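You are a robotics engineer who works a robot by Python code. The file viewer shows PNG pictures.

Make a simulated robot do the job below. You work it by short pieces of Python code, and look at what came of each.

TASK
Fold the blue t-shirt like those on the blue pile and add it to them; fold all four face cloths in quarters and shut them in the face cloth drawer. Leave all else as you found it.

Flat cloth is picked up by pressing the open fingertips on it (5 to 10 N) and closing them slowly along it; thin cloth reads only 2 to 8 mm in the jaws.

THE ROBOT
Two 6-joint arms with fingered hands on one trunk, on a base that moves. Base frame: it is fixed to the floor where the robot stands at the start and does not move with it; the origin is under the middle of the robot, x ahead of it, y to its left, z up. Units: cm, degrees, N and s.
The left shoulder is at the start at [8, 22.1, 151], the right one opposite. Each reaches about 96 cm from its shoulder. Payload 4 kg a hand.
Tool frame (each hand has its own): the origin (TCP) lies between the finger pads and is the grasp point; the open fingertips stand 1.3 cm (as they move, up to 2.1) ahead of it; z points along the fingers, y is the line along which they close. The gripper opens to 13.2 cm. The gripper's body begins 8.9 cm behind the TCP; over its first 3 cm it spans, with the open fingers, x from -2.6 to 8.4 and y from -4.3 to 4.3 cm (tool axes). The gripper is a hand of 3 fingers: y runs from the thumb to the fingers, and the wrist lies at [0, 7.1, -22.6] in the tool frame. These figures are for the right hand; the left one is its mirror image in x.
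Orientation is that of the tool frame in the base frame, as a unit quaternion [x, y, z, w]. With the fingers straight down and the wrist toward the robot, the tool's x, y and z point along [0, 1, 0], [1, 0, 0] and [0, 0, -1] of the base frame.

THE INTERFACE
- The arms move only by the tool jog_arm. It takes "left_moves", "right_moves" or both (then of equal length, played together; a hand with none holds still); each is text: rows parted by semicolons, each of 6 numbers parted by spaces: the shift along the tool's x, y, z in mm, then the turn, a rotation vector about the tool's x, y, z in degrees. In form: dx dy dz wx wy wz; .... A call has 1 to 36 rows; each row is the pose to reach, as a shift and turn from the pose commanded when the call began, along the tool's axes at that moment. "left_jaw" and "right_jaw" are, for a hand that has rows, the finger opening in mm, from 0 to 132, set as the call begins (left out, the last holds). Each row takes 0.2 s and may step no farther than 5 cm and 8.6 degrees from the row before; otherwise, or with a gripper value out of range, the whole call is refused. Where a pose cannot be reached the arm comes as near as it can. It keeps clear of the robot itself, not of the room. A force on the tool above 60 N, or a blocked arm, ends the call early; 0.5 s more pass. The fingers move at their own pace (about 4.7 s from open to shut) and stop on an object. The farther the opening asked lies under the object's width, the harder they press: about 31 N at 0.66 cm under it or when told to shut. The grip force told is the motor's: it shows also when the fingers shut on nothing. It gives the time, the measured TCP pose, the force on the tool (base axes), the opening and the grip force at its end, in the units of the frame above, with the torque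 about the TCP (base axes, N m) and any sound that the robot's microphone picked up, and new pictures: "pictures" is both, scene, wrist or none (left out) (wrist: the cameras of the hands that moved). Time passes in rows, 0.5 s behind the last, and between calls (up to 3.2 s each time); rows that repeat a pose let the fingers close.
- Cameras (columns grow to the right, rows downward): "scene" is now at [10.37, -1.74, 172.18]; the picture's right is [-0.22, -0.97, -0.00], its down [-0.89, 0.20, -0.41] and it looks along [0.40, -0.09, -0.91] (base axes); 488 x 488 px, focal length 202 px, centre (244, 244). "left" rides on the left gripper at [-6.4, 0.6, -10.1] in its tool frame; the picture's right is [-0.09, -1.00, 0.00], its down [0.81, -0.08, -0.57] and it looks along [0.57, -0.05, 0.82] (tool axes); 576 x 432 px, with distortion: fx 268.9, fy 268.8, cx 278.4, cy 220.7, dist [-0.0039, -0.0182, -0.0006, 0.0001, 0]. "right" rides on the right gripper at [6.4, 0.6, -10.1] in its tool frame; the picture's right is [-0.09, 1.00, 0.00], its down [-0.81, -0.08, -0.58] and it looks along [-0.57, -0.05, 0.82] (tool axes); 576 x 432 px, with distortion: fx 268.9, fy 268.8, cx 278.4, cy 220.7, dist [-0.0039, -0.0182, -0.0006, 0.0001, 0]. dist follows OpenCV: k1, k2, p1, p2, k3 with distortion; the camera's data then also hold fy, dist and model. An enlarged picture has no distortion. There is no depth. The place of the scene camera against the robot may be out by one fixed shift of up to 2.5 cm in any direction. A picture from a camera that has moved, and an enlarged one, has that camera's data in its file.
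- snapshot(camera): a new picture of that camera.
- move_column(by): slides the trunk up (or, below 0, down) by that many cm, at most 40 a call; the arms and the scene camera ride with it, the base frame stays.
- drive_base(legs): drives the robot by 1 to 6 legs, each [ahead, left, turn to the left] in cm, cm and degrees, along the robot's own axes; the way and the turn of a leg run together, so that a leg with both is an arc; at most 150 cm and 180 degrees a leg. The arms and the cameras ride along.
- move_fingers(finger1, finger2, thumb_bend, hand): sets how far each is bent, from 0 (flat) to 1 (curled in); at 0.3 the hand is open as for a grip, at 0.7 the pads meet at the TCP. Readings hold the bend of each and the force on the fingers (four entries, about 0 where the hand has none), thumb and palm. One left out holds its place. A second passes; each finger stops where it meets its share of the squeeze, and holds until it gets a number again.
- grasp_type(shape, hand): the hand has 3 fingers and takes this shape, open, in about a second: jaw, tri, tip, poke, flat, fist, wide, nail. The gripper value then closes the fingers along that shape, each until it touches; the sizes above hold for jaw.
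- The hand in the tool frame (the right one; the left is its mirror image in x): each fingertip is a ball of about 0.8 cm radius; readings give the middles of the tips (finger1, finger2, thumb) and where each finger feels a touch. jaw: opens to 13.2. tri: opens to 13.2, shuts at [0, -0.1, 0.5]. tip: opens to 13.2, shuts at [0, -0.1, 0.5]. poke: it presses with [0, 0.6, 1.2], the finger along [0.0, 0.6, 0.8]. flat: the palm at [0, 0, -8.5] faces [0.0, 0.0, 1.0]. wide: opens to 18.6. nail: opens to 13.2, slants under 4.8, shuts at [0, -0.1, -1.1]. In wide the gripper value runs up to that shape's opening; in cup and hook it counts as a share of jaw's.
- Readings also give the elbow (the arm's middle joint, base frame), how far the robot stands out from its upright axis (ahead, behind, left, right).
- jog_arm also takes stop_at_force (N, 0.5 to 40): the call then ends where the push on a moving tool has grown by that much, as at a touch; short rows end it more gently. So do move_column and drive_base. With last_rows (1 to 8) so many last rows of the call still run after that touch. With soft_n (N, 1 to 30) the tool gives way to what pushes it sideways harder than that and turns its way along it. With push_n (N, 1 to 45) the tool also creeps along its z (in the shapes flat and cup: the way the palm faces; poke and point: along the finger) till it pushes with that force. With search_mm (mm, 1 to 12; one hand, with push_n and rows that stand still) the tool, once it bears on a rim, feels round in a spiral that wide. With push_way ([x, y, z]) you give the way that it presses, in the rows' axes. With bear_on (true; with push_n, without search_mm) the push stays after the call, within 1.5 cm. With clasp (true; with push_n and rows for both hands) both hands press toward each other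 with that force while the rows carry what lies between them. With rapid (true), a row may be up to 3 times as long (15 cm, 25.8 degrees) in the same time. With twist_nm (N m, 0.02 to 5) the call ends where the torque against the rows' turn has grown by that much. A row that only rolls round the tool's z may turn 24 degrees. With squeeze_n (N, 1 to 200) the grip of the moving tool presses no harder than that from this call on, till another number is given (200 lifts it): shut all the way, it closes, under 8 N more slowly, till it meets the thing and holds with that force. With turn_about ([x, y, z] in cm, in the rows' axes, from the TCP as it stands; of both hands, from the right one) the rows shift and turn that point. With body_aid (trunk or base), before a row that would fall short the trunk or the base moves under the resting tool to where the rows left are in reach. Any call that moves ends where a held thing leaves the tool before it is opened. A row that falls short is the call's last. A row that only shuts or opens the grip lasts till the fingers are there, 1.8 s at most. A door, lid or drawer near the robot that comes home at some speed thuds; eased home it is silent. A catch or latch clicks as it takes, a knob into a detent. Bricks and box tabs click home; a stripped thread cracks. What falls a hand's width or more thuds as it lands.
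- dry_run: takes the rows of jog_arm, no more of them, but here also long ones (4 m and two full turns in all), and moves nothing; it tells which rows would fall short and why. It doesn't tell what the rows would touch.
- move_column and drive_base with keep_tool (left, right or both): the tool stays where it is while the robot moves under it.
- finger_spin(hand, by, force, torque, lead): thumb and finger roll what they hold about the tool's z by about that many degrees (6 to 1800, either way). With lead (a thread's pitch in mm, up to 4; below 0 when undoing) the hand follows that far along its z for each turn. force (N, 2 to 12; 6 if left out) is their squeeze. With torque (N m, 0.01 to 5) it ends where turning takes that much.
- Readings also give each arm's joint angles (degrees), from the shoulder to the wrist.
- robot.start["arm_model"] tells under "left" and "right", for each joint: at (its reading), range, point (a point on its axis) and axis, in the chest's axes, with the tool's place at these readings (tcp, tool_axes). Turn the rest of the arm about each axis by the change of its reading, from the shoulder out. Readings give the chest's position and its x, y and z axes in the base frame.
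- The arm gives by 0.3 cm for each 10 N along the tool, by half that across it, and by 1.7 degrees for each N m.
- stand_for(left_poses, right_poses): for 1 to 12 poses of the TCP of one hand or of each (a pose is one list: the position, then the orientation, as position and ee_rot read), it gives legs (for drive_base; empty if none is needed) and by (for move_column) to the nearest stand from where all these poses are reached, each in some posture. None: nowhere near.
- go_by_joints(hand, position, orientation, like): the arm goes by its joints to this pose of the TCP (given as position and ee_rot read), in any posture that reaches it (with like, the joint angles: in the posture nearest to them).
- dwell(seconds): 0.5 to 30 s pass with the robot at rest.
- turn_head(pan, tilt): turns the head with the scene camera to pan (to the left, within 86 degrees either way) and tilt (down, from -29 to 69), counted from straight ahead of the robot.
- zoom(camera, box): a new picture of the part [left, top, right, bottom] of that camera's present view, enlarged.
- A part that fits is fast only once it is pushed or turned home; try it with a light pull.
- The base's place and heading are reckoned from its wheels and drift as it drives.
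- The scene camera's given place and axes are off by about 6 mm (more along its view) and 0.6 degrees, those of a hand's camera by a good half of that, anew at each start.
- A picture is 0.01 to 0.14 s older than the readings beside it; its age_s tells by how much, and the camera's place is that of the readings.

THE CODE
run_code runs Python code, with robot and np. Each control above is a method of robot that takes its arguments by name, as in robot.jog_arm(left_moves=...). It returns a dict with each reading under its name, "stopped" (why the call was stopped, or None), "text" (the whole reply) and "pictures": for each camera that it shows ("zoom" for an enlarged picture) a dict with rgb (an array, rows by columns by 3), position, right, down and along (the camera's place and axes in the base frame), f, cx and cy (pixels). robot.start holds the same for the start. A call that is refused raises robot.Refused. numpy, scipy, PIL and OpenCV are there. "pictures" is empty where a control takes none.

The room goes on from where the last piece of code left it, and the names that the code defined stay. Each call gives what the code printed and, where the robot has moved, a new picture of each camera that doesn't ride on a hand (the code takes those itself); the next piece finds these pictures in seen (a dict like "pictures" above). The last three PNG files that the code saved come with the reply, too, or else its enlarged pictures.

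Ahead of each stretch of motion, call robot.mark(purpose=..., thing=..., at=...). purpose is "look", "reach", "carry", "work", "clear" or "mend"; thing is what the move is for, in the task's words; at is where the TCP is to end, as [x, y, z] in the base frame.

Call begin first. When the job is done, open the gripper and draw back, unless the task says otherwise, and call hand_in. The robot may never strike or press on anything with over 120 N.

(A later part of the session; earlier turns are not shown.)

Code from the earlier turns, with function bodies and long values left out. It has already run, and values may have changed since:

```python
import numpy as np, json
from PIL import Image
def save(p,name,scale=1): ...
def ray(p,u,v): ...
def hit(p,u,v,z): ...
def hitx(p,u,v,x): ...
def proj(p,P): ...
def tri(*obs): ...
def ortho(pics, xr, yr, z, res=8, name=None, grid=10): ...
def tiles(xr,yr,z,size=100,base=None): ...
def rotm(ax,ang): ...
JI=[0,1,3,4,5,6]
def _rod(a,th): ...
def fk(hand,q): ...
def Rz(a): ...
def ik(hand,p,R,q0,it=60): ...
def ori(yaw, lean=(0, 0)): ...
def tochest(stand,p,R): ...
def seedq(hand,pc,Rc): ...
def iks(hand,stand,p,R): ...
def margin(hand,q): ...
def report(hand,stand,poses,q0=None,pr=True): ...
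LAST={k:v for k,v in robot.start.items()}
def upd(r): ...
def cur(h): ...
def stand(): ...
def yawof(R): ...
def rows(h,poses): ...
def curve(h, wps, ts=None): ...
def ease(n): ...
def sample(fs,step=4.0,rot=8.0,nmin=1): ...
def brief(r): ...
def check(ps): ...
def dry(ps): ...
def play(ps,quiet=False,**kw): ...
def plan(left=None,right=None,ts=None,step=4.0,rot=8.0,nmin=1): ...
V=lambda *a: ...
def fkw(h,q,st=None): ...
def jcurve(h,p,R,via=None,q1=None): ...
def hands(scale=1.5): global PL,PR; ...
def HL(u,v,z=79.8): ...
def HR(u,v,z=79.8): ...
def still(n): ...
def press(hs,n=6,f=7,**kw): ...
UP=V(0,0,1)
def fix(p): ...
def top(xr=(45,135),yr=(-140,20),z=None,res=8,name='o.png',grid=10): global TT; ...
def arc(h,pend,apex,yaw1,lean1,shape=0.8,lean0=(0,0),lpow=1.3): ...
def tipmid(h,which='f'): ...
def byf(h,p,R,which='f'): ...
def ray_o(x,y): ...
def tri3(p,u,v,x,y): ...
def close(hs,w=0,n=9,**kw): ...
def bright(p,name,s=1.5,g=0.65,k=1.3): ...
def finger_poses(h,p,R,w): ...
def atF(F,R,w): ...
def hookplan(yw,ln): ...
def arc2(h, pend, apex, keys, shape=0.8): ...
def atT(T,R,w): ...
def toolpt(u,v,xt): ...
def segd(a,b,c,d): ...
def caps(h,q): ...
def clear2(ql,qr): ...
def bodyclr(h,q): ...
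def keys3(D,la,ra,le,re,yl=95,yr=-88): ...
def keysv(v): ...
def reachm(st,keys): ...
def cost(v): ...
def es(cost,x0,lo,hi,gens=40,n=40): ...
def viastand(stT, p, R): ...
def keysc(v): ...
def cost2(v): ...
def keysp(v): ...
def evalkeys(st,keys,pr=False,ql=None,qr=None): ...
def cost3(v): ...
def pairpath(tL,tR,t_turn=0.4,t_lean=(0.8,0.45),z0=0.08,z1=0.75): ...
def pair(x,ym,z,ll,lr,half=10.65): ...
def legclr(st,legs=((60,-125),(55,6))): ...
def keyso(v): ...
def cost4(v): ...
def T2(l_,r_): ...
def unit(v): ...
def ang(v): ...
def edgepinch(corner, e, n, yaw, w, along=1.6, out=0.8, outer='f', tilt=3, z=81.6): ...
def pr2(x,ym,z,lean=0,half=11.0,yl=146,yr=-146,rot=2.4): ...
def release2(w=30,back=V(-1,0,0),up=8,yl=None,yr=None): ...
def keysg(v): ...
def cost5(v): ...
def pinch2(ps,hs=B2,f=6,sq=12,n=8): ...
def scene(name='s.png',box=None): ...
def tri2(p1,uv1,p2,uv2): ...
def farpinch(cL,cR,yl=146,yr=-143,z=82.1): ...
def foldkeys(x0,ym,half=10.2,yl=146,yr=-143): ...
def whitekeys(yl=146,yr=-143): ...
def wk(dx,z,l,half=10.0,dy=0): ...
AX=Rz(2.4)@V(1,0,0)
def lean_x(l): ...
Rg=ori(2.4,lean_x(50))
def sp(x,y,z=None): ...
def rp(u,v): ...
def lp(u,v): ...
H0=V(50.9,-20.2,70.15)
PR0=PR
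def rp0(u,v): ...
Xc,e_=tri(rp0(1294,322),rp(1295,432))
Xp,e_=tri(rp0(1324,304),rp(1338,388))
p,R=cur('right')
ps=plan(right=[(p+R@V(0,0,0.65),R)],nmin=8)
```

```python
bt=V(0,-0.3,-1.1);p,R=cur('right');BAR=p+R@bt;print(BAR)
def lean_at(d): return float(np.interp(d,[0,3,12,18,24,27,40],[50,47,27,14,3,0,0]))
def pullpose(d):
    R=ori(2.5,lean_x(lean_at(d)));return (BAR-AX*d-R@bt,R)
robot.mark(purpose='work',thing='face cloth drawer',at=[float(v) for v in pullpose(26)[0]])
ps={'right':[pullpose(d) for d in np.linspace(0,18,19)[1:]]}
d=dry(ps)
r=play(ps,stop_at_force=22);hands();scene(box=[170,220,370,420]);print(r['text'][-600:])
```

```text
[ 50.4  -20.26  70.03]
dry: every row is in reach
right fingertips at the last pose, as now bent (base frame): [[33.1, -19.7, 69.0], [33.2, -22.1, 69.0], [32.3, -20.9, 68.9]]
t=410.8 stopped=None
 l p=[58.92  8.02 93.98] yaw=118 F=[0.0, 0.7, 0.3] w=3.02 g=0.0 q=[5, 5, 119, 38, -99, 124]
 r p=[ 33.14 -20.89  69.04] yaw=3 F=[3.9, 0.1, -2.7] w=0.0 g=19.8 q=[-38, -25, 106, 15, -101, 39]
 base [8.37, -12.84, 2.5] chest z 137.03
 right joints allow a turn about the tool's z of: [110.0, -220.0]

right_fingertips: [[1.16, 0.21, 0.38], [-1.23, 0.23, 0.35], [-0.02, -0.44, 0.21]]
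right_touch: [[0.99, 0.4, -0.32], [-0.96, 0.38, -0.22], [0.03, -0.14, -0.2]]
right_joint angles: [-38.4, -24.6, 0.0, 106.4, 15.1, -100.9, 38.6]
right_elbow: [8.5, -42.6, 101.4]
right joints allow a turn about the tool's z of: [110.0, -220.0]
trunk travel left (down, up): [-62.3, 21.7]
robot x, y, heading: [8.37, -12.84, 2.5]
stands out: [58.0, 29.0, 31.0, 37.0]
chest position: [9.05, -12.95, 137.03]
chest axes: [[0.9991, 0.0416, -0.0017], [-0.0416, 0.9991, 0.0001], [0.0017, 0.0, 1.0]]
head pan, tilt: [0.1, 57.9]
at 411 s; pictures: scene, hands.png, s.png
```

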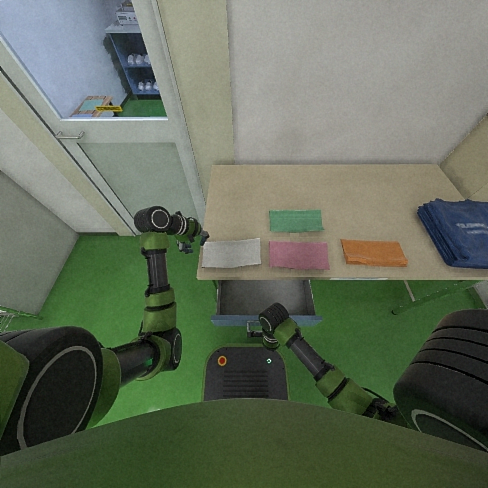

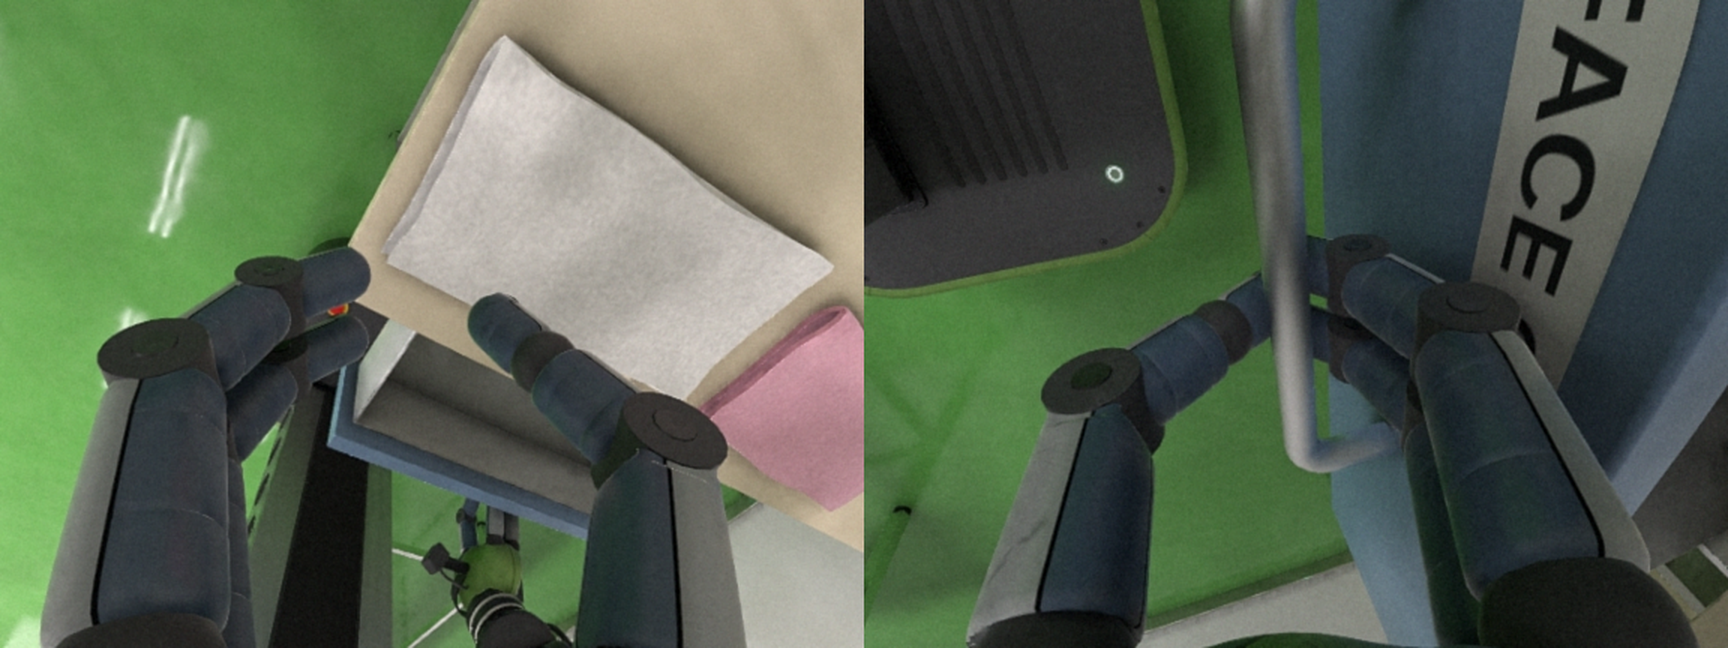

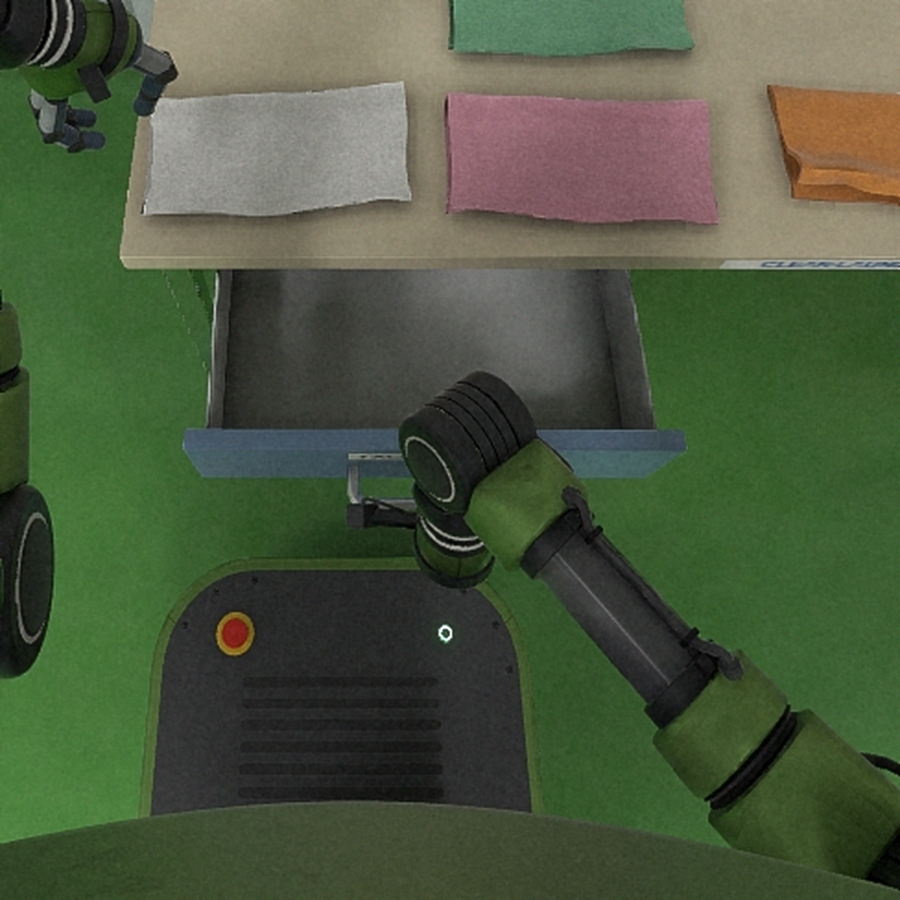

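```python
p,R=cur('right')
def ontool(P_,u,v,xt):
    o,d=ray(P_,u,v);o=R.T@(o-p);d=R.T@d;return o+d*(xt-o[0])/d[0]
for u,v in ((1355,247),(1470,302),(1425,305),(1519,305),(1530,345),(1650,540)): 
    t=ontool(PR,(u-864)/1.5,v/1.5,2.05);print(np.round(t,1),np.round(p+R@t,1))
Z=fix(robot.zoom(camera='scene',box=[200,260,340,400])['pictures']['zoom'])
im=np.clip((Z['rgb']/255.)**0.6*255,0,255).astype(np.uint8);Image.fromarray(im).resize((1200,1200),Image.LANCZOS).save('z.png')
ZL=robot.zoom(camera='left',box=[190,180,430,360])['pictures']['zoom']
im=np.clip((ZL['rgb']/255.)**0.6*255,0,255).astype(np.uint8);Image.fromarray(im).resize((1152,864),Image.LANCZOS).save('zl.png')
```

```text
[ 2.   2.1 -0.4] [ 34.9 -18.8  70. ]
[ 2.   3.8 -3.4] [ 35.8 -18.7  73.3]
[ 2.   3.  -3.4] [ 35.  -18.8  73.1]
[ 2.   4.6 -3.6] [ 36.5 -18.7  73.8]
[ 2.   4.3 -4.8] [ 35.9 -18.7  74.8]
[ 2.   3.9 -8.1] [ 34.7 -18.8  77.9]
at 411 s; pictures: z.png, zl.png
```

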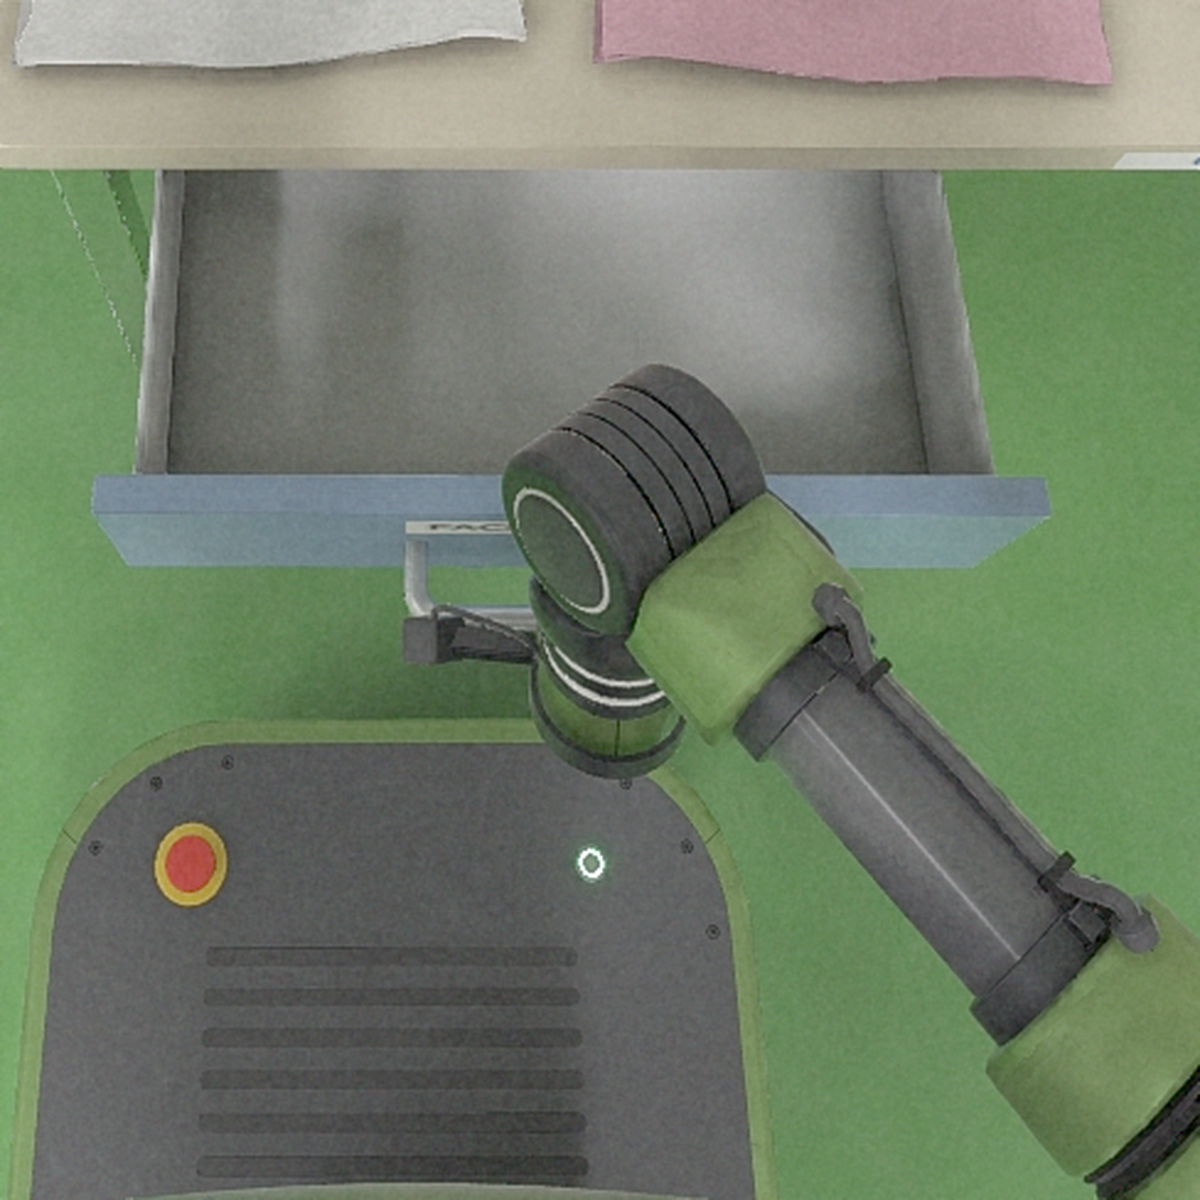

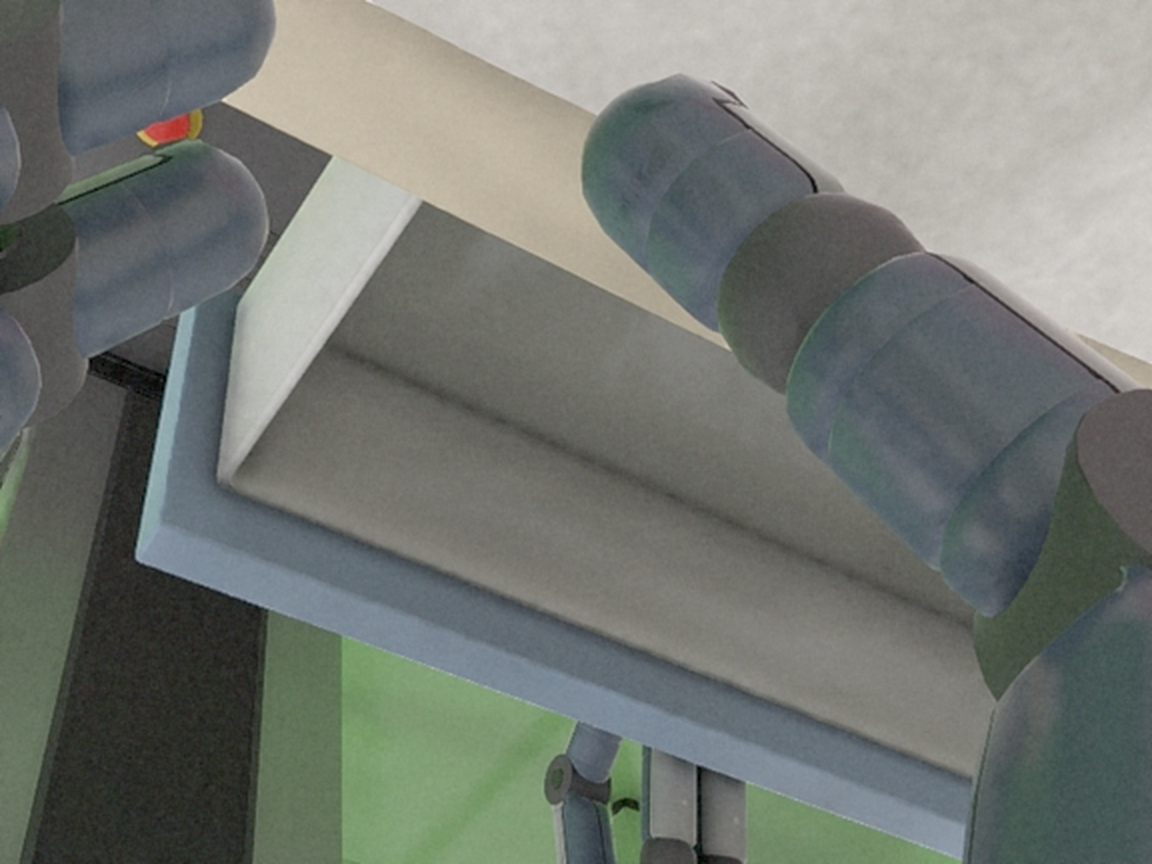

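```python
kz=Z['rgb'].shape[1]/1200;kl=ZL['rgb'].shape[1]/1152
zs=lambda u,v:(Z,u*kz,v*kz); zl=lambda u,v:(ZL,u*kl,v*kl)
A,e_=tri(zs(93,513),zl(137,556));print('panel top outer L',A,e_)
B,e_=tri(zs(98,477),zl(161,524));print('panel top inner L',B,e_)
print('panel bottom outer L',tri(zs(130,565),zl(180,315)))
def onplane(ob,P0,n):
    o,d=ray(*ob);return o+d*((P0-o)@n)/(d@n)
Pin=B.copy()
print('side top front',onplane(zl(222,482),Pin,AX),'side bottom',onplane(zl(238,305),Pin,AX))
for uv in ((330,345),(650,478),(975,628)): print('floor line',onplane(zl(*uv),Pin+AX*0.3,AX))
for uv in ((245,495),(970,780)): print('wall top line',onplane(zl(*uv),Pin,AX))
print('panel top R',hit(*zs(1050,517),A[2]),hit(*zs(1044,478),A[2]))
for zf in (65,66):
  print(zf,'floor L',hit(*zs(168,473),zf),hit(*zs(183,172),zf),'R',hit(*zs(928,473),zf),hit(*zs(884,172),zf))
for zt in (73,74):
  print(zt,'wall top L',hit(*zs(138,473),zt),hit(*zs(160,172),zt),'R',hit(*zs(992,473),zt),hit(*zs(940,172),zt))
print('table edge',hit(*zs(600,148),80),hit(*zs(600,169),77))
```

```text
panel top outer L [35.34  1.46 75.91] [0.26, 0.26]
panel top inner L [36.93  1.44 75.96] [0.28, 0.28]
panel bottom outer L (array([35.27,  1.35, 63.15]), [0.32, 0.32])
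side top front [36.99 -0.05 73.39] side bottom [36.99  0.07 63.62]
floor line [37.45 -3.78 64.08]
floor line [ 38.1  -19.43  63.64]
floor line [ 38.89 -38.28  64.29]
wall top line [37.03 -0.88 73.57]
wall top line [ 38.35 -32.59  73.87]
panel top R [ 37.15 -42.95  75.91] [ 38.89 -42.95  75.91]
65 floor L [39.73 -0.67 65.  ] [56.58  0.26 65.  ] R [ 41.45 -40.82  65.  ] [ 58.32 -40.39  65.  ]
66 floor L [39.52 -0.8  66.  ] [56.19  0.12 66.  ] R [ 41.21 -40.52  66.  ] [ 57.91 -40.09  66.  ]
73 wall top L [37.94 -0.23 73.  ] [53.37  0.39 73.  ] R [ 39.7  -41.53  73.  ] [ 55.14 -41.01  73.  ]
74 wall top L [37.72 -0.38 74.  ] [52.98  0.24 74.  ] R [ 39.47 -41.19  74.  ] [ 54.72 -40.68  74.  ]
table edge [ 52.78 -22.16  80.  ] [ 52.91 -22.49  77.  ]
at 411 s; pictures: none, as the robot has not moved
```

```python
def lean_at(d): return float(np.interp(d,[0,3,12,18,40],[50,47,27,14,14]))
for D in (23,24.5,26): dry({'right':[pullpose(d) for d in np.linspace(18,D,5)[1:]]})
AY=Rz(2.4)@V(0,1,0)
def RY(l,lx=0,yaw=-87.6):  # l>0: fingers point to +y
    v=AY*l+AX*lx;return ori(yaw,(v[0],v[1]))
def DP(u,z,x=39.5): return V(x,-20.8,z)+AY*u   # u: left of the drawer's middle
s=stand()
for zc in (128,133,137,142):
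    st=(*s[:3],zc);print('chest',zc)
    keys=[(V(64,-5,82),RY(0)),(V(64.5,-35,82),RY(0)),(V(83.7,-35.5,82),RY(0)),(V(67,-69,82),RY(0)),(V(64,-5,96),RY(0,5)),(V(64,-35,96),RY(0,5)),(V(46,-4,94),RY(20,15)),(V(46,-37,94),RY(-20,15)),
      (DP(17,77),RY(25)),(DP(4,68),RY(35)),(DP(-17,77),RY(-35)),(DP(-4,68),RY(-45))]
    for k_ in keys:
        q,e,er=iks('right',st,*k_);print('  ',np.round(k_[0]),np.round(q[JI]),'err %.1f %.1f'%(e,er),'body %.1f'%bodyclr('right',q))
```

```text
dry: every row is in reach
right fingertips at the last pose, as now bent (base frame): [[28.1, -19.9, 69.0], [28.2, -22.3, 69.0], [27.5, -21.2, 69.0]]
dry: every row is in reach
right fingertips at the last pose, as now bent (base frame): [[26.6, -20.0, 69.0], [26.7, -22.4, 69.0], [26.0, -21.2, 69.1]]
dry: every row is in reach
right fingertips at the last pose, as now bent (base frame): [[25.1, -20.1, 69.0], [25.2, -22.5, 69.0], [24.5, -21.3, 69.1]]
chest 128
   [64. -5. 82.] [-23.  24.  88.  36. -93. 122.] err 0.0 0.0 body 7.9
   [ 64. -35.  82.] [  12.   18.   97.   45. -115.   99.] err 0.4 1.1 body 10.6
   [ 84. -36.  82.] [  9.  54.  34.  40. -95.  82.] err 0.0 0.0 body 26.3
   [ 67. -69.  82.] [  42.   48.   47.   33. -115.   58.] err 1.8 4.7 body 29.0
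   [64. -5. 96.] [ -24.   31.  103.   36. -107.  131.] err 0.0 0.0 body 11.2
   [ 64. -35.  96.] [  13.   26.  113.   55. -115.  115.] err 5.1 13.2 body 14.7
   [46. -4. 94.] [-32.  -3. 139.  40. -85. 132.] err 0.0 0.0 body -0.0
   [ 46. -37.  94.] [   8.   -5.  147.   30. -115.  101.] err 6.3 12.8 body 3.1
   [39. -4. 77.] [-32. -18. 120.  56. -67. 116.] err 0.0 0.1 body 1.2
   [ 39. -17.  68.] [  5. -22. 103.  74. -92.  79.] err 0.0 0.0 body 2.1
   [ 40. -38.  77.] [  -8.  -23.  132.    5. -108.   99.] err 0.0 0.0 body 2.9
   [ 40. -25.  68.] [-42. -13. 106.  -4. -97. 131.] err 0.0 0.0 body -1.1
chest 133
   [64. -5. 82.] [-23.  22.  82.  36. -87. 117.] err 0.0 0.0 body 7.1
   [ 64. -35.  82.] [  12.   16.   92.   42. -110.   93.] err 0.0 0.0 body 9.6
   [ 84. -36.  82.] [  9.  61.  12.  40. -82.  72.] err 0.3 0.5 body 28.2
   [ 67. -69.  82.] [  42.   49.   35.   31. -111.   52.] err 0.0 0.0 body 29.7
   [64. -5. 96.] [ -24.   26.  100.   35. -101.  127.] err 0.0 0.0 body 9.1
   [ 64. -35.  96.] [  12.   21.  110.   50. -115.  108.] err 3.2 8.3 body 12.2
   [46. -4. 94.] [-32.  -8. 134.  41. -78. 126.] err 0.0 0.0 body 0.2
   [ 46. -37.  94.] [   7.  -13.  147.   25. -115.   94.] err 2.0 5.1 body 2.4
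   [39. -4. 77.] [-32. -18. 112.  60. -63. 108.] err 0.0 0.0 body 1.4
   [ 39. -17.  68.] [  5. -20.  92.  74. -90.  72.] err 0.0 0.0 body 2.2
   [ 40. -38.  77.] [ -8. -24. 124.   5. -99.  99.] err 0.0 0.0 body 3.1
   [ 40. -25.  68.] [-42. -12.  97.  -4. -89. 132.] err 0.0 0.0 body -1.1
chest 137
   [64. -5. 82.] [-23.  21.  76.  37. -82. 113.] err 0.0 0.0 body 6.8
   [ 64. -35.  82.] [  12.   15.   86.   41. -106.   88.] err 0.0 0.0 body 9.2
   [ 84. -36.  82.] [  9.  52.  24.  39. -84.  74.] err 2.0 1.1 body 25.7
   [ 67. -69.  82.] [ 42.  57.  12.  29. -98.  44.] err 0.1 0.3 body 32.3
   [64. -5. 96.] [-24.  24.  97.  34. -96. 124.] err 0.0 0.1 body 7.7
   [ 64. -35.  96.] [  12.   17.  107.   47. -115.  102.] err 1.6 4.1 body 10.5
   [46. -4. 94.] [-32. -11. 129.  43. -72. 120.] err 0.0 0.0 body -0.1
   [ 46. -37.  94.] [   7.  -18.  143.   24. -112.   90.] err 0.0 0.0 body 2.1
   [39. -4. 77.] [-32. -18. 104.  63. -60. 102.] err 0.0 0.0 body 1.4
   [ 39. -17.  68.] [  5. -17.  82.  74. -88.  65.] err 0.0 0.0 body 2.4
   [ 40. -38.  77.] [ -8. -24. 118.   5. -93.  98.] err 0.0 0.0 body 3.1
   [ 40. -25.  68.] [-42. -10.  89.  -4. -82. 132.] err 0.0 0.0 body -1.2
chest 142
   [64. -5. 82.] [-23.  22.  67.  38. -75. 108.] err 0.0 0.0 body 7.0
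   [ 64. -35.  82.] [ 12.  15.  78.  40. -99.  83.] err 0.0 0.0 body 9.2
   [ 84. -36.  82.] [  9.  59.   3.  40. -73.  65.] err 4.1 2.4 body 27.6
   [ 67. -69.  82.] [ 42.  59.   2.  28. -89.  40.] err 2.4 1.4 body 32.7
   [64. -5. 96.] [-24.  21.  92.  34. -90. 120.] err 0.0 0.0 body 6.4
   [ 64. -35.  96.] [  12.   14.  102.   45. -114.   96.] err 0.0 0.0 body 9.0
   [46. -4. 94.] [-32. -14. 122.  45. -65. 114.] err 0.0 0.0 body 0.0
   [ 46. -37.  94.] [   7.  -22.  137.   22. -103.   85.] err 0.0 0.0 body 1.8
   [39. -4. 77.] [-32. -16.  94.  67. -56.  93.] err 0.0 0.0 body 1.2
   [ 39. -17.  68.] [  5. -12.  68.  75. -86.  56.] err 0.0 0.0 body 2.7
   [ 40. -38.  77.] [ -8. -23. 109.   5. -85.  97.] err 0.0 0.0 body 3.1
   [ 40. -25.  68.] [-42.  -7.  77.  -4. -73. 133.] err 0.0 0.0 body -1.4
at 411 s; pictures: scene
```

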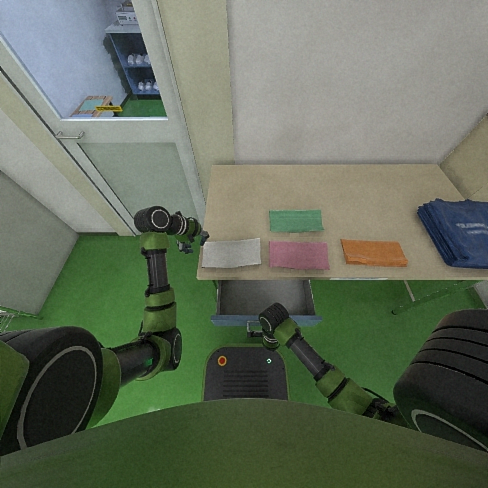

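```python
def lean_at(d): return float(np.interp(d,[0,3,12,18,22,40],[50,47,27,14,15,15]))
ps={'right':[pullpose(d) for d in np.linspace(18,26,9)[1:]]}
d=dry(ps)
if 'every row' in d['text']:
    r=play(ps,stop_at_force=15);hands();scene(box=[170,220,370,420]);print(r['text'][:200])
```

```text
dry: every row is in reach
right fingertips at the last pose, as now bent (base frame): [[25.1, -20.1, 69.0], [25.2, -22.5, 69.0], [24.5, -21.3, 69.1]]
t=414.6 stopped=None
 l p=[58.94  8.05 93.99] yaw=118 F=[0.3, 0.7, 0.2] w=3.02 g=0.0 q=[5, 5, 119, 38, -99, 124]
 r p=[ 25.05 -21.21  69.06] yaw=2 F=[3.7, 4.0, -8.2] w=0.0 g=20.2 q=[-56, -32, 111, 21, -93, 55]
 base [8.37, -12.84, 2.5] chest z 137.03
 right joints allow a turn about the tool's z of: [80.0, -60.0]
time_s: 414.6
left_position: [58.94, 8.05, 93.99]
left_ee_rot: [-0.243, 0.969, -0.014, 0.05]
left_force: [0.3, 0.7, 0.2]
left_ft_torque: [-0.1, 0.05, 0.0]
left_gripper_width: 3.02
left_grip_force: 0.0
at 415 s; pictures: scene, hands.png, s.png
```

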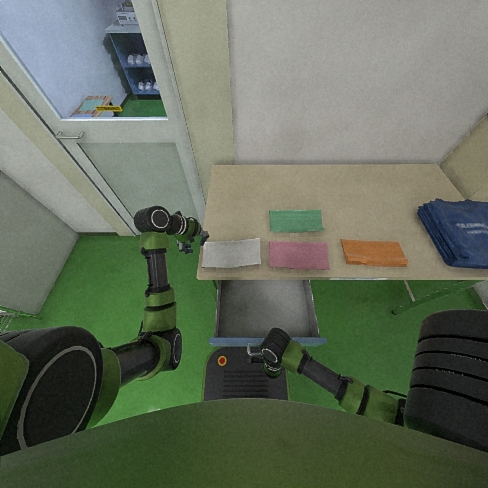

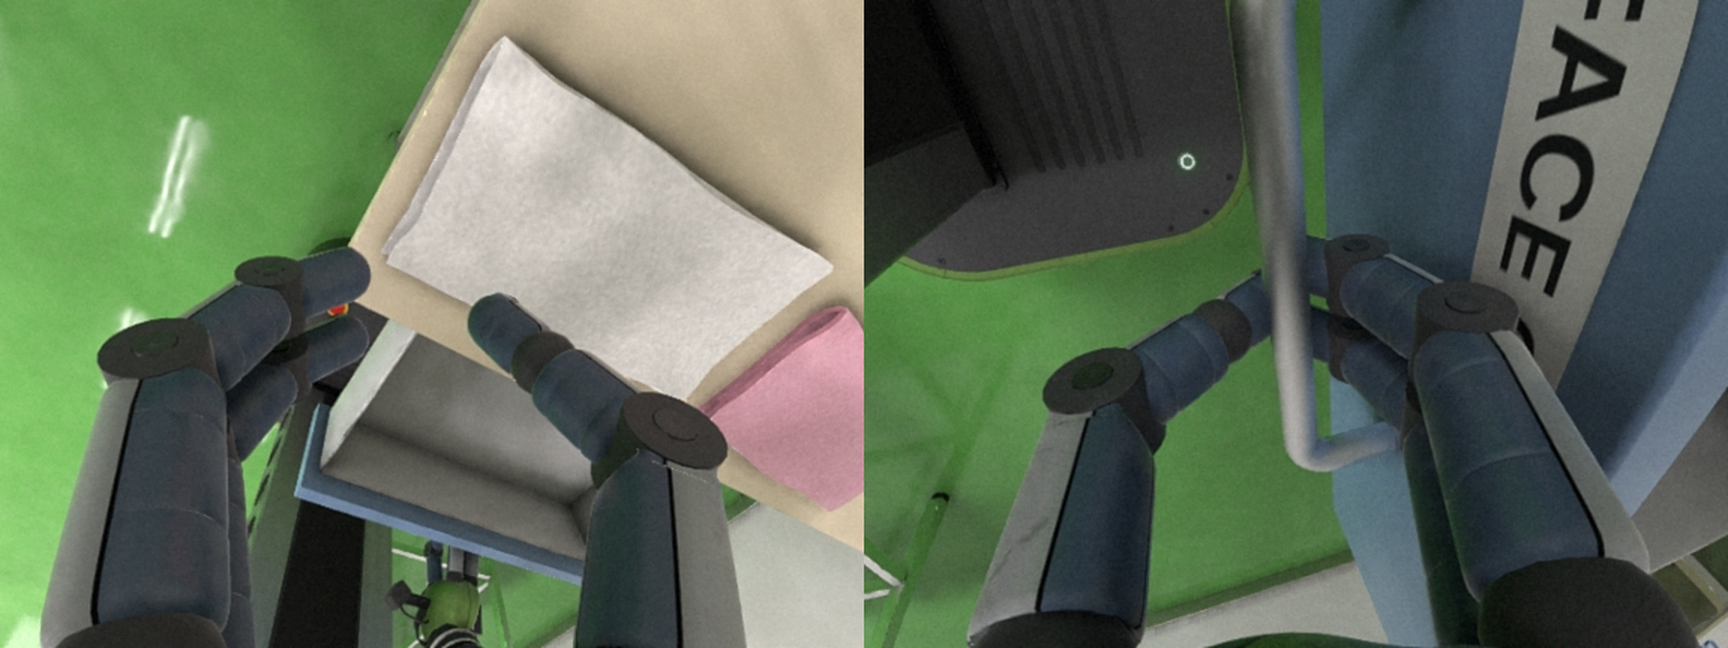

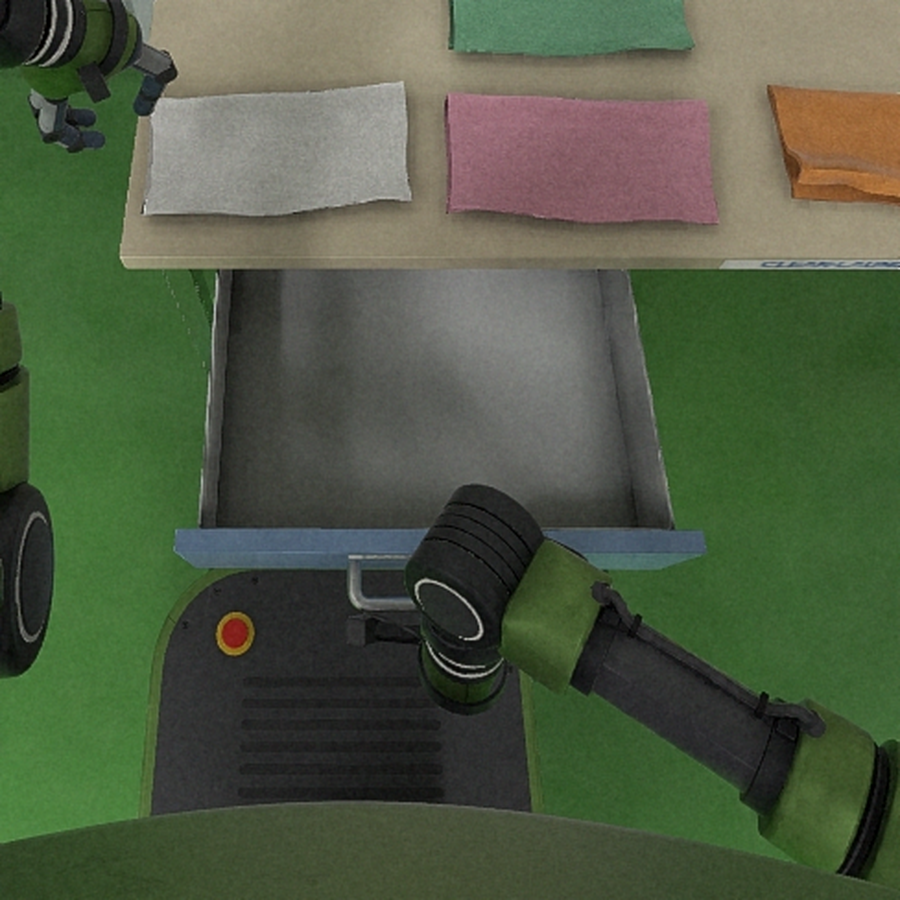

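```python
p,R=cur('right')
p1=p+R@V(0,-0.4,0)
ps1={'right':[(p+R@V(0,-0.1*i,0),R) for i in (1,2,3,4,4)]}
hov=(V(64.2,-35.2,88),RY(0,3,yaw=-90))
f=[(p1-R[:,2]*2.2,R),(p1+V(-0.3,0,8),ori(0,lean_x(8))),(V(33,-24,84),ori(-22,lean_x(12))),(V(50,-31,89),ori(-65,lean_x(12))),hov]
ps=plan(right=f,ts=[.13,.3,.5,.77,1]);check(ps)
d=dry({'right':ps1['right'][-1:]+ps['right']})
if 'every row' in d['text']:
    robot.mark(purpose='clear',thing='face cloth drawer',at=[float(v) for v in f[1][0]])
    r=play(ps1,right_jaw=20)
    ps=plan(right=f,ts=[.13,.3,.5,.77,1])
    k=next(i for i,x in enumerate(ps['right']) if x[0][2]>77)+1
    r=play({'right':ps['right'][:k]},stop_at_force=None) if False else play({'right':ps['right'][:k]})
    robot.mark(purpose='reach',thing='pink face cloth',at=[64.2,-35.2,82])
    if not r['stopped']: r=play({'right':ps['right'][k:]},right_jaw=52)
    hands();top(xr=(20,100),yr=(-85,15),res=9)
```

```text
right n 22 max err 4.0 cm 10.3 deg min margin 0 min elbow z 99 end q [  12.   14.   97.   43. -110.   95.]
dry: right hand would fall short: row 11, 12, 13, 14, 15, 16, 17, 18, 19, 20, 21, 22, 23 (row 11: joint 5 at its end (1 is at the shoulder); short by 2.4 cm and 3.0 degrees; another posture of the arm reaches the last pose; with body_aid the robot looks for a place from which the rows are in reach)
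right fingertips at the last pose, as now bent (base frame): [[65.5, -35.6, 87.2], [63.1, -35.6, 87.1], [64.3, -35.0, 87.2]]
at 415 s; pictures: scene
```

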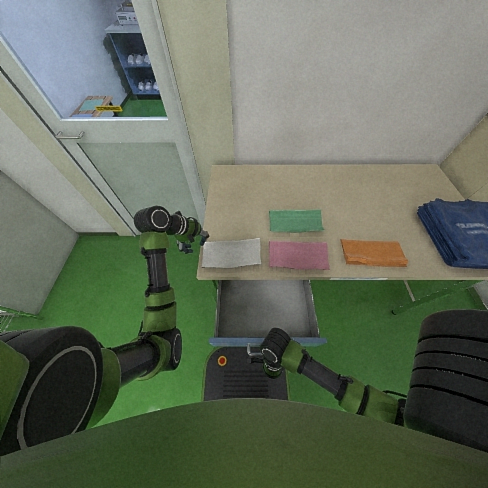

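```python
def qpath(ps,h='right'):
    o=report(h,stand(),ps[h],q0=np.array(LAST[h+'_joint angles']),pr=False)
    for (p_,R_),x in zip(ps[h],o): print(np.round(p_,1),'yaw %.0f'%yawof(R_),np.round(x[0][JI]),'e %.1f'%x[1],'b %.1f'%bodyclr(h,x[0]),np.round(x[3][5]))
hov=(V(64.2,-35.2,87.5),RY(0,5,yaw=-90))
f=[(p1-R[:,2]*2.2,R),(p1+V(-0.3,0,7.5),ori(-3,lean_x(16))),(V(33,-22,81),ori(-28,lean_x(26))),(V(48,-27,86.5),ori(-68,lean_x(24))),hov]
ps=plan(right=f,ts=[.13,.3,.5,.77,1]);qpath(ps)
d=dry({'right':ps1['right'][-1:]+ps['right']})
```

```text
[ 24.8 -21.2  69.2] yaw 2 [-56. -33. 111.  21. -93.  55.] e 0.0 b -3.2 [ 26. -21.  93.]
[ 24.5 -21.2  69.7] yaw 2 [-58. -33. 112.  21. -93.  56.] e 0.0 b -3.5 [ 26. -21.  93.]
[ 24.2 -21.2  70.5] yaw 2 [-59. -34. 114.  21. -94.  57.] e 0.0 b -3.8 [ 25. -21.  94.]
[ 24.1 -21.2  71.5] yaw 2 [-59. -34. 116.  22. -94.  59.] e 0.0 b -3.9 [ 25. -21.  95.]
[ 24.1 -21.2  73. ] yaw 0 [-59. -35. 119.  22. -95.  60.] e 0.0 b -4.0 [ 25. -21.  97.]
[ 24.2 -21.2  74.6] yaw -1 [-59. -36. 122.  22. -97.  62.] e 0.0 b -3.9 [ 25. -22.  98.]
[ 24.3 -21.2  76.2] yaw -3 [-58. -37. 125.  22. -98.  64.] e 0.0 b -3.9 [ 25. -22. 100.]
[ 24.9 -21.3  77.4] yaw -8 [-57. -38. 127.  22. -95.  67.] e 0.0 b -3.7 [ 25. -23. 101.]
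[ 26.7 -21.4  78.5] yaw -14 [-53. -39. 130.  21. -93.  67.] e 0.0 b -2.4 [ 25. -24. 102.]
[ 29.2 -21.6  79.5] yaw -21 [-46. -39. 131.  21. -92.  65.] e 0.0 b -0.5 [ 27. -25. 103.]
[ 31.8 -21.9  80.5] yaw -27 [-39. -39. 132.  21. -91.  63.] e 0.0 b 1.0 [ 28. -25. 104.]
[ 34.1 -22.2  81.5] yaw -34 [-32. -38. 133.  22. -91.  62.] e 0.0 b 2.8 [ 30. -26. 104.]
[ 36.5 -22.7  82.7] yaw -41 [-24. -35. 133.  25. -93.  62.] e 0.0 b 2.8 [ 32. -28. 105.]
[ 39.  -23.5  83.8] yaw -48 [-17. -33. 134.  28. -95.  62.] e 0.0 b 3.2 [ 34. -29. 106.]
[ 41.6 -24.5  84.9] yaw -55 [-10. -30. 133.  31. -97.  64.] e 0.0 b 3.7 [ 36. -30. 107.]
[ 44.4 -25.5  85.8] yaw -61 [ -5. -26. 132.  34. -99.  66.] e 0.0 b 3.1 [ 38. -32. 108.]
[ 47.2 -26.7  86.4] yaw -68 [ -0. -22. 131.  37. -99.  70.] e 0.0 b 3.0 [ 41. -34. 108.]
[ 50.1 -27.9  86.7] yaw -72 [   3.  -17.  127.   39. -102.   75.] e 0.0 b 2.6 [ 44. -35. 109.]
[ 53.3 -29.3  87. ] yaw -76 [   5.  -10.  122.   40. -105.   80.] e 0.0 b 2.8 [ 48. -36. 109.]
[ 56.5 -31.   87.3] yaw -81 [   8.   -3.  116.   41. -107.   85.] e 0.0 b 3.3 [ 52. -38. 110.]
[ 59.9 -32.8  87.4] yaw -85 [  10.    4.  109.   42. -108.   89.] e 0.0 b 4.6 [ 57. -40. 110.]
[ 62.8 -34.4  87.5] yaw -88 [  12.   10.  102.   43. -108.   92.] e 0.0 b 6.8 [ 60. -41. 110.]
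[ 64.2 -35.2  87.5] yaw -90 [  12.   12.   98.   43. -108.   93.] e 0.0 b 8.2 [ 62. -42. 110.]
dry: every row is in reach
right fingertips at the last pose, as now bent (base frame): [[65.6, -35.6, 86.7], [63.2, -35.6, 86.5], [64.4, -35.0, 86.7]]
at 415 s; pictures: scene
```

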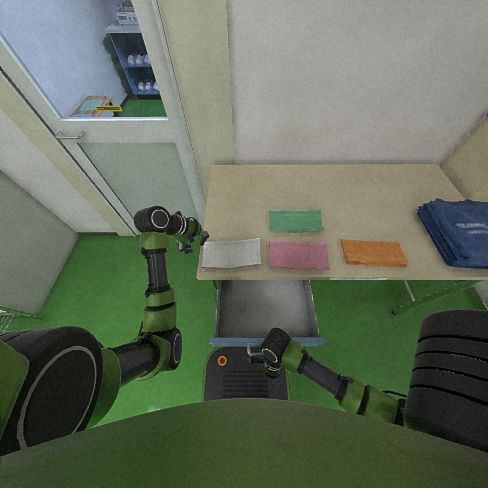

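```python
f=[(p1-R[:,2]*2.2,R),(p1+V(-0.3,0,9.7),ori(-3,lean_x(16))),(V(33,-22,83),ori(-28,lean_x(26))),(V(48,-27,87),ori(-68,lean_x(24))),hov]
ps=plan(right=f,ts=[.11,.31,.5,.77,1])
d=dry({'right':ps1['right'][-1:]+ps['right']})
if 'every row' in d['text']:
    robot.mark(purpose='clear',thing='face cloth drawer',at=[float(v) for v in f[1][0]])
    r=play(ps1,right_jaw=20)
    ps=plan(right=f,ts=[.11,.31,.5,.77,1])
    k=next(i for i,x in enumerate(ps['right']) if x[0][2]>78)+1
    r=play({'right':ps['right'][:k]})
    robot.mark(purpose='reach',thing='pink face cloth',at=[64.2,-35.2,82])
    if not r['stopped']: r=play({'right':ps['right'][k:]},right_jaw=52)
    hands();top(xr=(20,100),yr=(-85,15),res=9)
```

```text
dry: every row is in reach
right fingertips at the last pose, as now bent (base frame): [[65.6, -35.6, 86.7], [63.2, -35.6, 86.5], [64.4, -35.0, 86.7]]
t=416.1 stopped=None
 l p=[58.91  8.04 94.  ] yaw=118 F=[0.1, 0.7, 0.1] w=3.02 g=0.1 q=[5, 5, 119, 38, -99, 124]
 r p=[ 24.39 -21.31  69.17] yaw=2 F=[-1.4, 0.4, -5.5] w=2.65 g=0.0 q=[-57, -33, 111, 22, -93, 55]
 base [8.36, -12.85, 2.5] chest z 137.04
 right joints allow a turn about the tool's z of: [80.0, -60.0]
t=418.7 stopped=None
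 l p=[58.93  8.04 93.99] yaw=118 F=[0.4, 0.4, 0.0] w=3.02 g=0.1 q=[5, 5, 119, 38, -99, 124]
 r p=[ 24.36 -21.21  78.13] yaw=-3 F=[1.0, 0.3, -0.1] w=2.02 g=0.0 q=[-59, -37, 128, 22, -101, 66]
 base [8.37, -12.84, 2.5] chest z 137.03
 right joints allow a turn about the tool's z of: [70.0, -20.0]
t=422.4 stopped=None
 l p=[58.9   8.04 94.01] yaw=118 F=[0.1, 0.7, 0.2] w=3.02 g=0.0 q=[5, 5, 119, 38, -99, 124]
 r p=[ 64.24 -35.18  87.51] yaw=-90 F=[0.1, 0.3, -0.7] w=5.12 g=0.0 q=[12, 12, 99, 43, -109, 94]
 base [8.37, -12.84, 2.5] chest z 137.03
 right joints allow a turn about the tool's z of: [80.0, -10.0]
at 422 s; pictures: scene, hands.png, o.png
```

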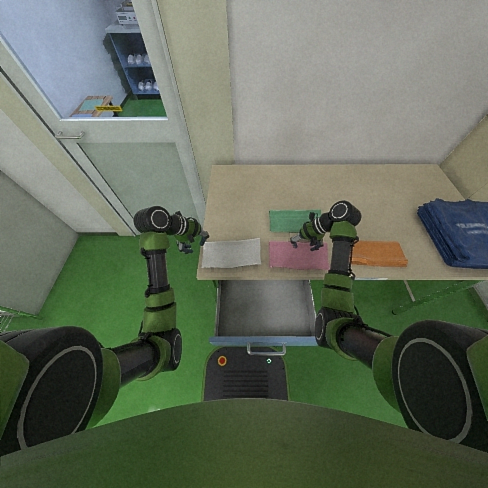

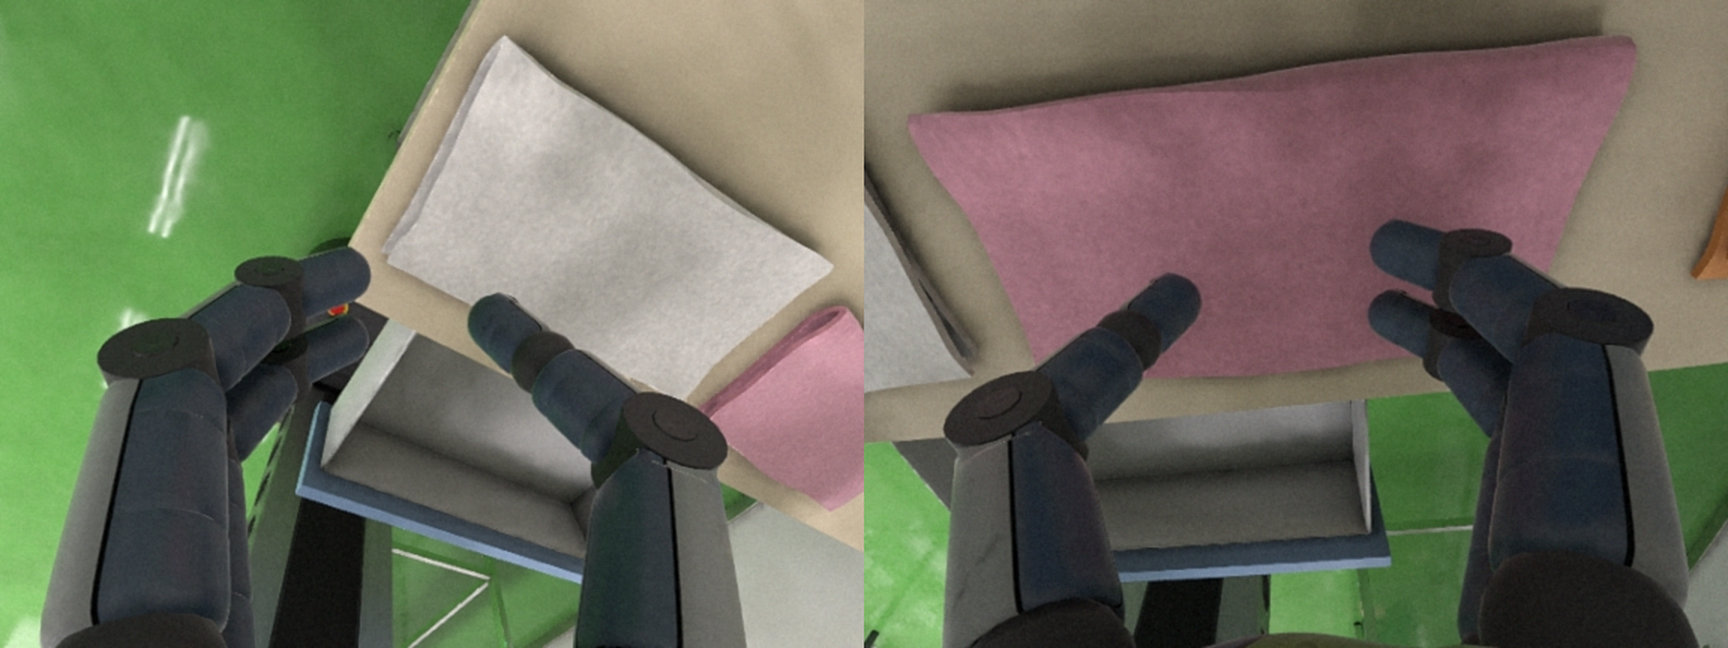

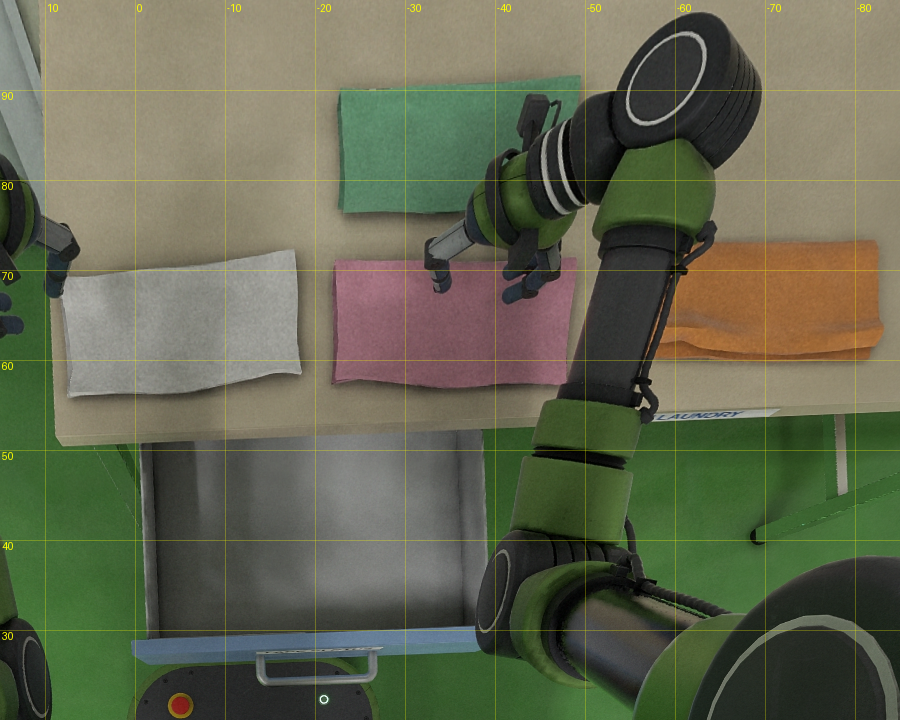

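```python
pts=[HR(910,120,81.0),HR(1635,42,81.0),HR(1035,362,80.7),HR(1552,275,80.7),HR(1250,377,80.7),HR(1260,76,81)]
for q in pts:print(q)
cy=(pts[0][1]+pts[1][1]+pts[2][1]+pts[3][1])/4;cx=(pts[4][0]+pts[5][0])/2
print(cx,cy)
b=(V(cx,cy,82.6),RY(0,0,yaw=-90))
ps=plan(right=[(b[0]+UP*2,b[1]),b],ts=[.6,1],nmin=5)
d=dry(ps)
if 'every row' in d['text'] and abs(cx-64.2)<1 and abs(cy+35.2)<1:
    r=play(ps,quiet=True);r=press(('right',),6,7)
    if r['right_force'][2]<4.5: r=press(('right',),4,7)
    hands();Image.open('hands.png').save('before.png')
    if r['right_force'][2]>4:
        r=press(('right',),12,7,squeeze_n=14,right_jaw=0);hands();print(LAST['right_fingertips'])
```

```text
[ 70.54 -21.17  81.  ]
[ 70.5  -48.23  81.  ]
[ 58.85 -21.43  80.7 ]
[ 61.54 -47.38  80.7 ]
[ 56.93 -32.72  80.7 ]
[ 70.48 -34.92  81.  ]
63.7024304084247 -34.5492975044678
dry: every row is in reach
right fingertips at the last pose, as now bent (base frame): [[64.9, -38.0, 82.1], [62.5, -38.0, 82.1], [63.7, -31.1, 82.2]]
t=425.3 stopped=None
 l p=[58.89  8.07 94.  ] yaw=118 F=[0.0, 0.6, 0.3] w=3.02 g=0.1 q=[5, 5, 119, 38, -99, 124]
 r p=[ 63.74 -34.52  81.99] yaw=-90 F=[-1.3, 0.0, 7.1] w=5.2 g=0.1 q=[11, 13, 89, 41, -104, 91]
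 base [8.37, -12.84, 2.5] chest z 137.04
 right joints allow a turn about the tool's z of: [80.0, -20.0]
t=430.6 stopped=None
 l p=[58.9   8.07 94.03] yaw=118 F=[0.3, 0.4, 0.3] w=3.02 g=0.1 q=[5, 5, 119, 38, -99, 124]
 r p=[ 63.81 -34.55  81.97] yaw=-90 F=[-0.6, -0.2, 7.9] w=0.72 g=14.1 q=[11, 13, 89, 41, -104, 91]
 base [8.37, -12.84, 2.5] chest z 137.04
 right joints allow a turn about the tool's z of: [80.0, -20.0]
[[1.12, 0.65, 0.43], [-1.17, 0.83, 0.49], [0.04, -1.34, 0.36]]
at 431 s; pictures: scene, before.png, hands.png
```

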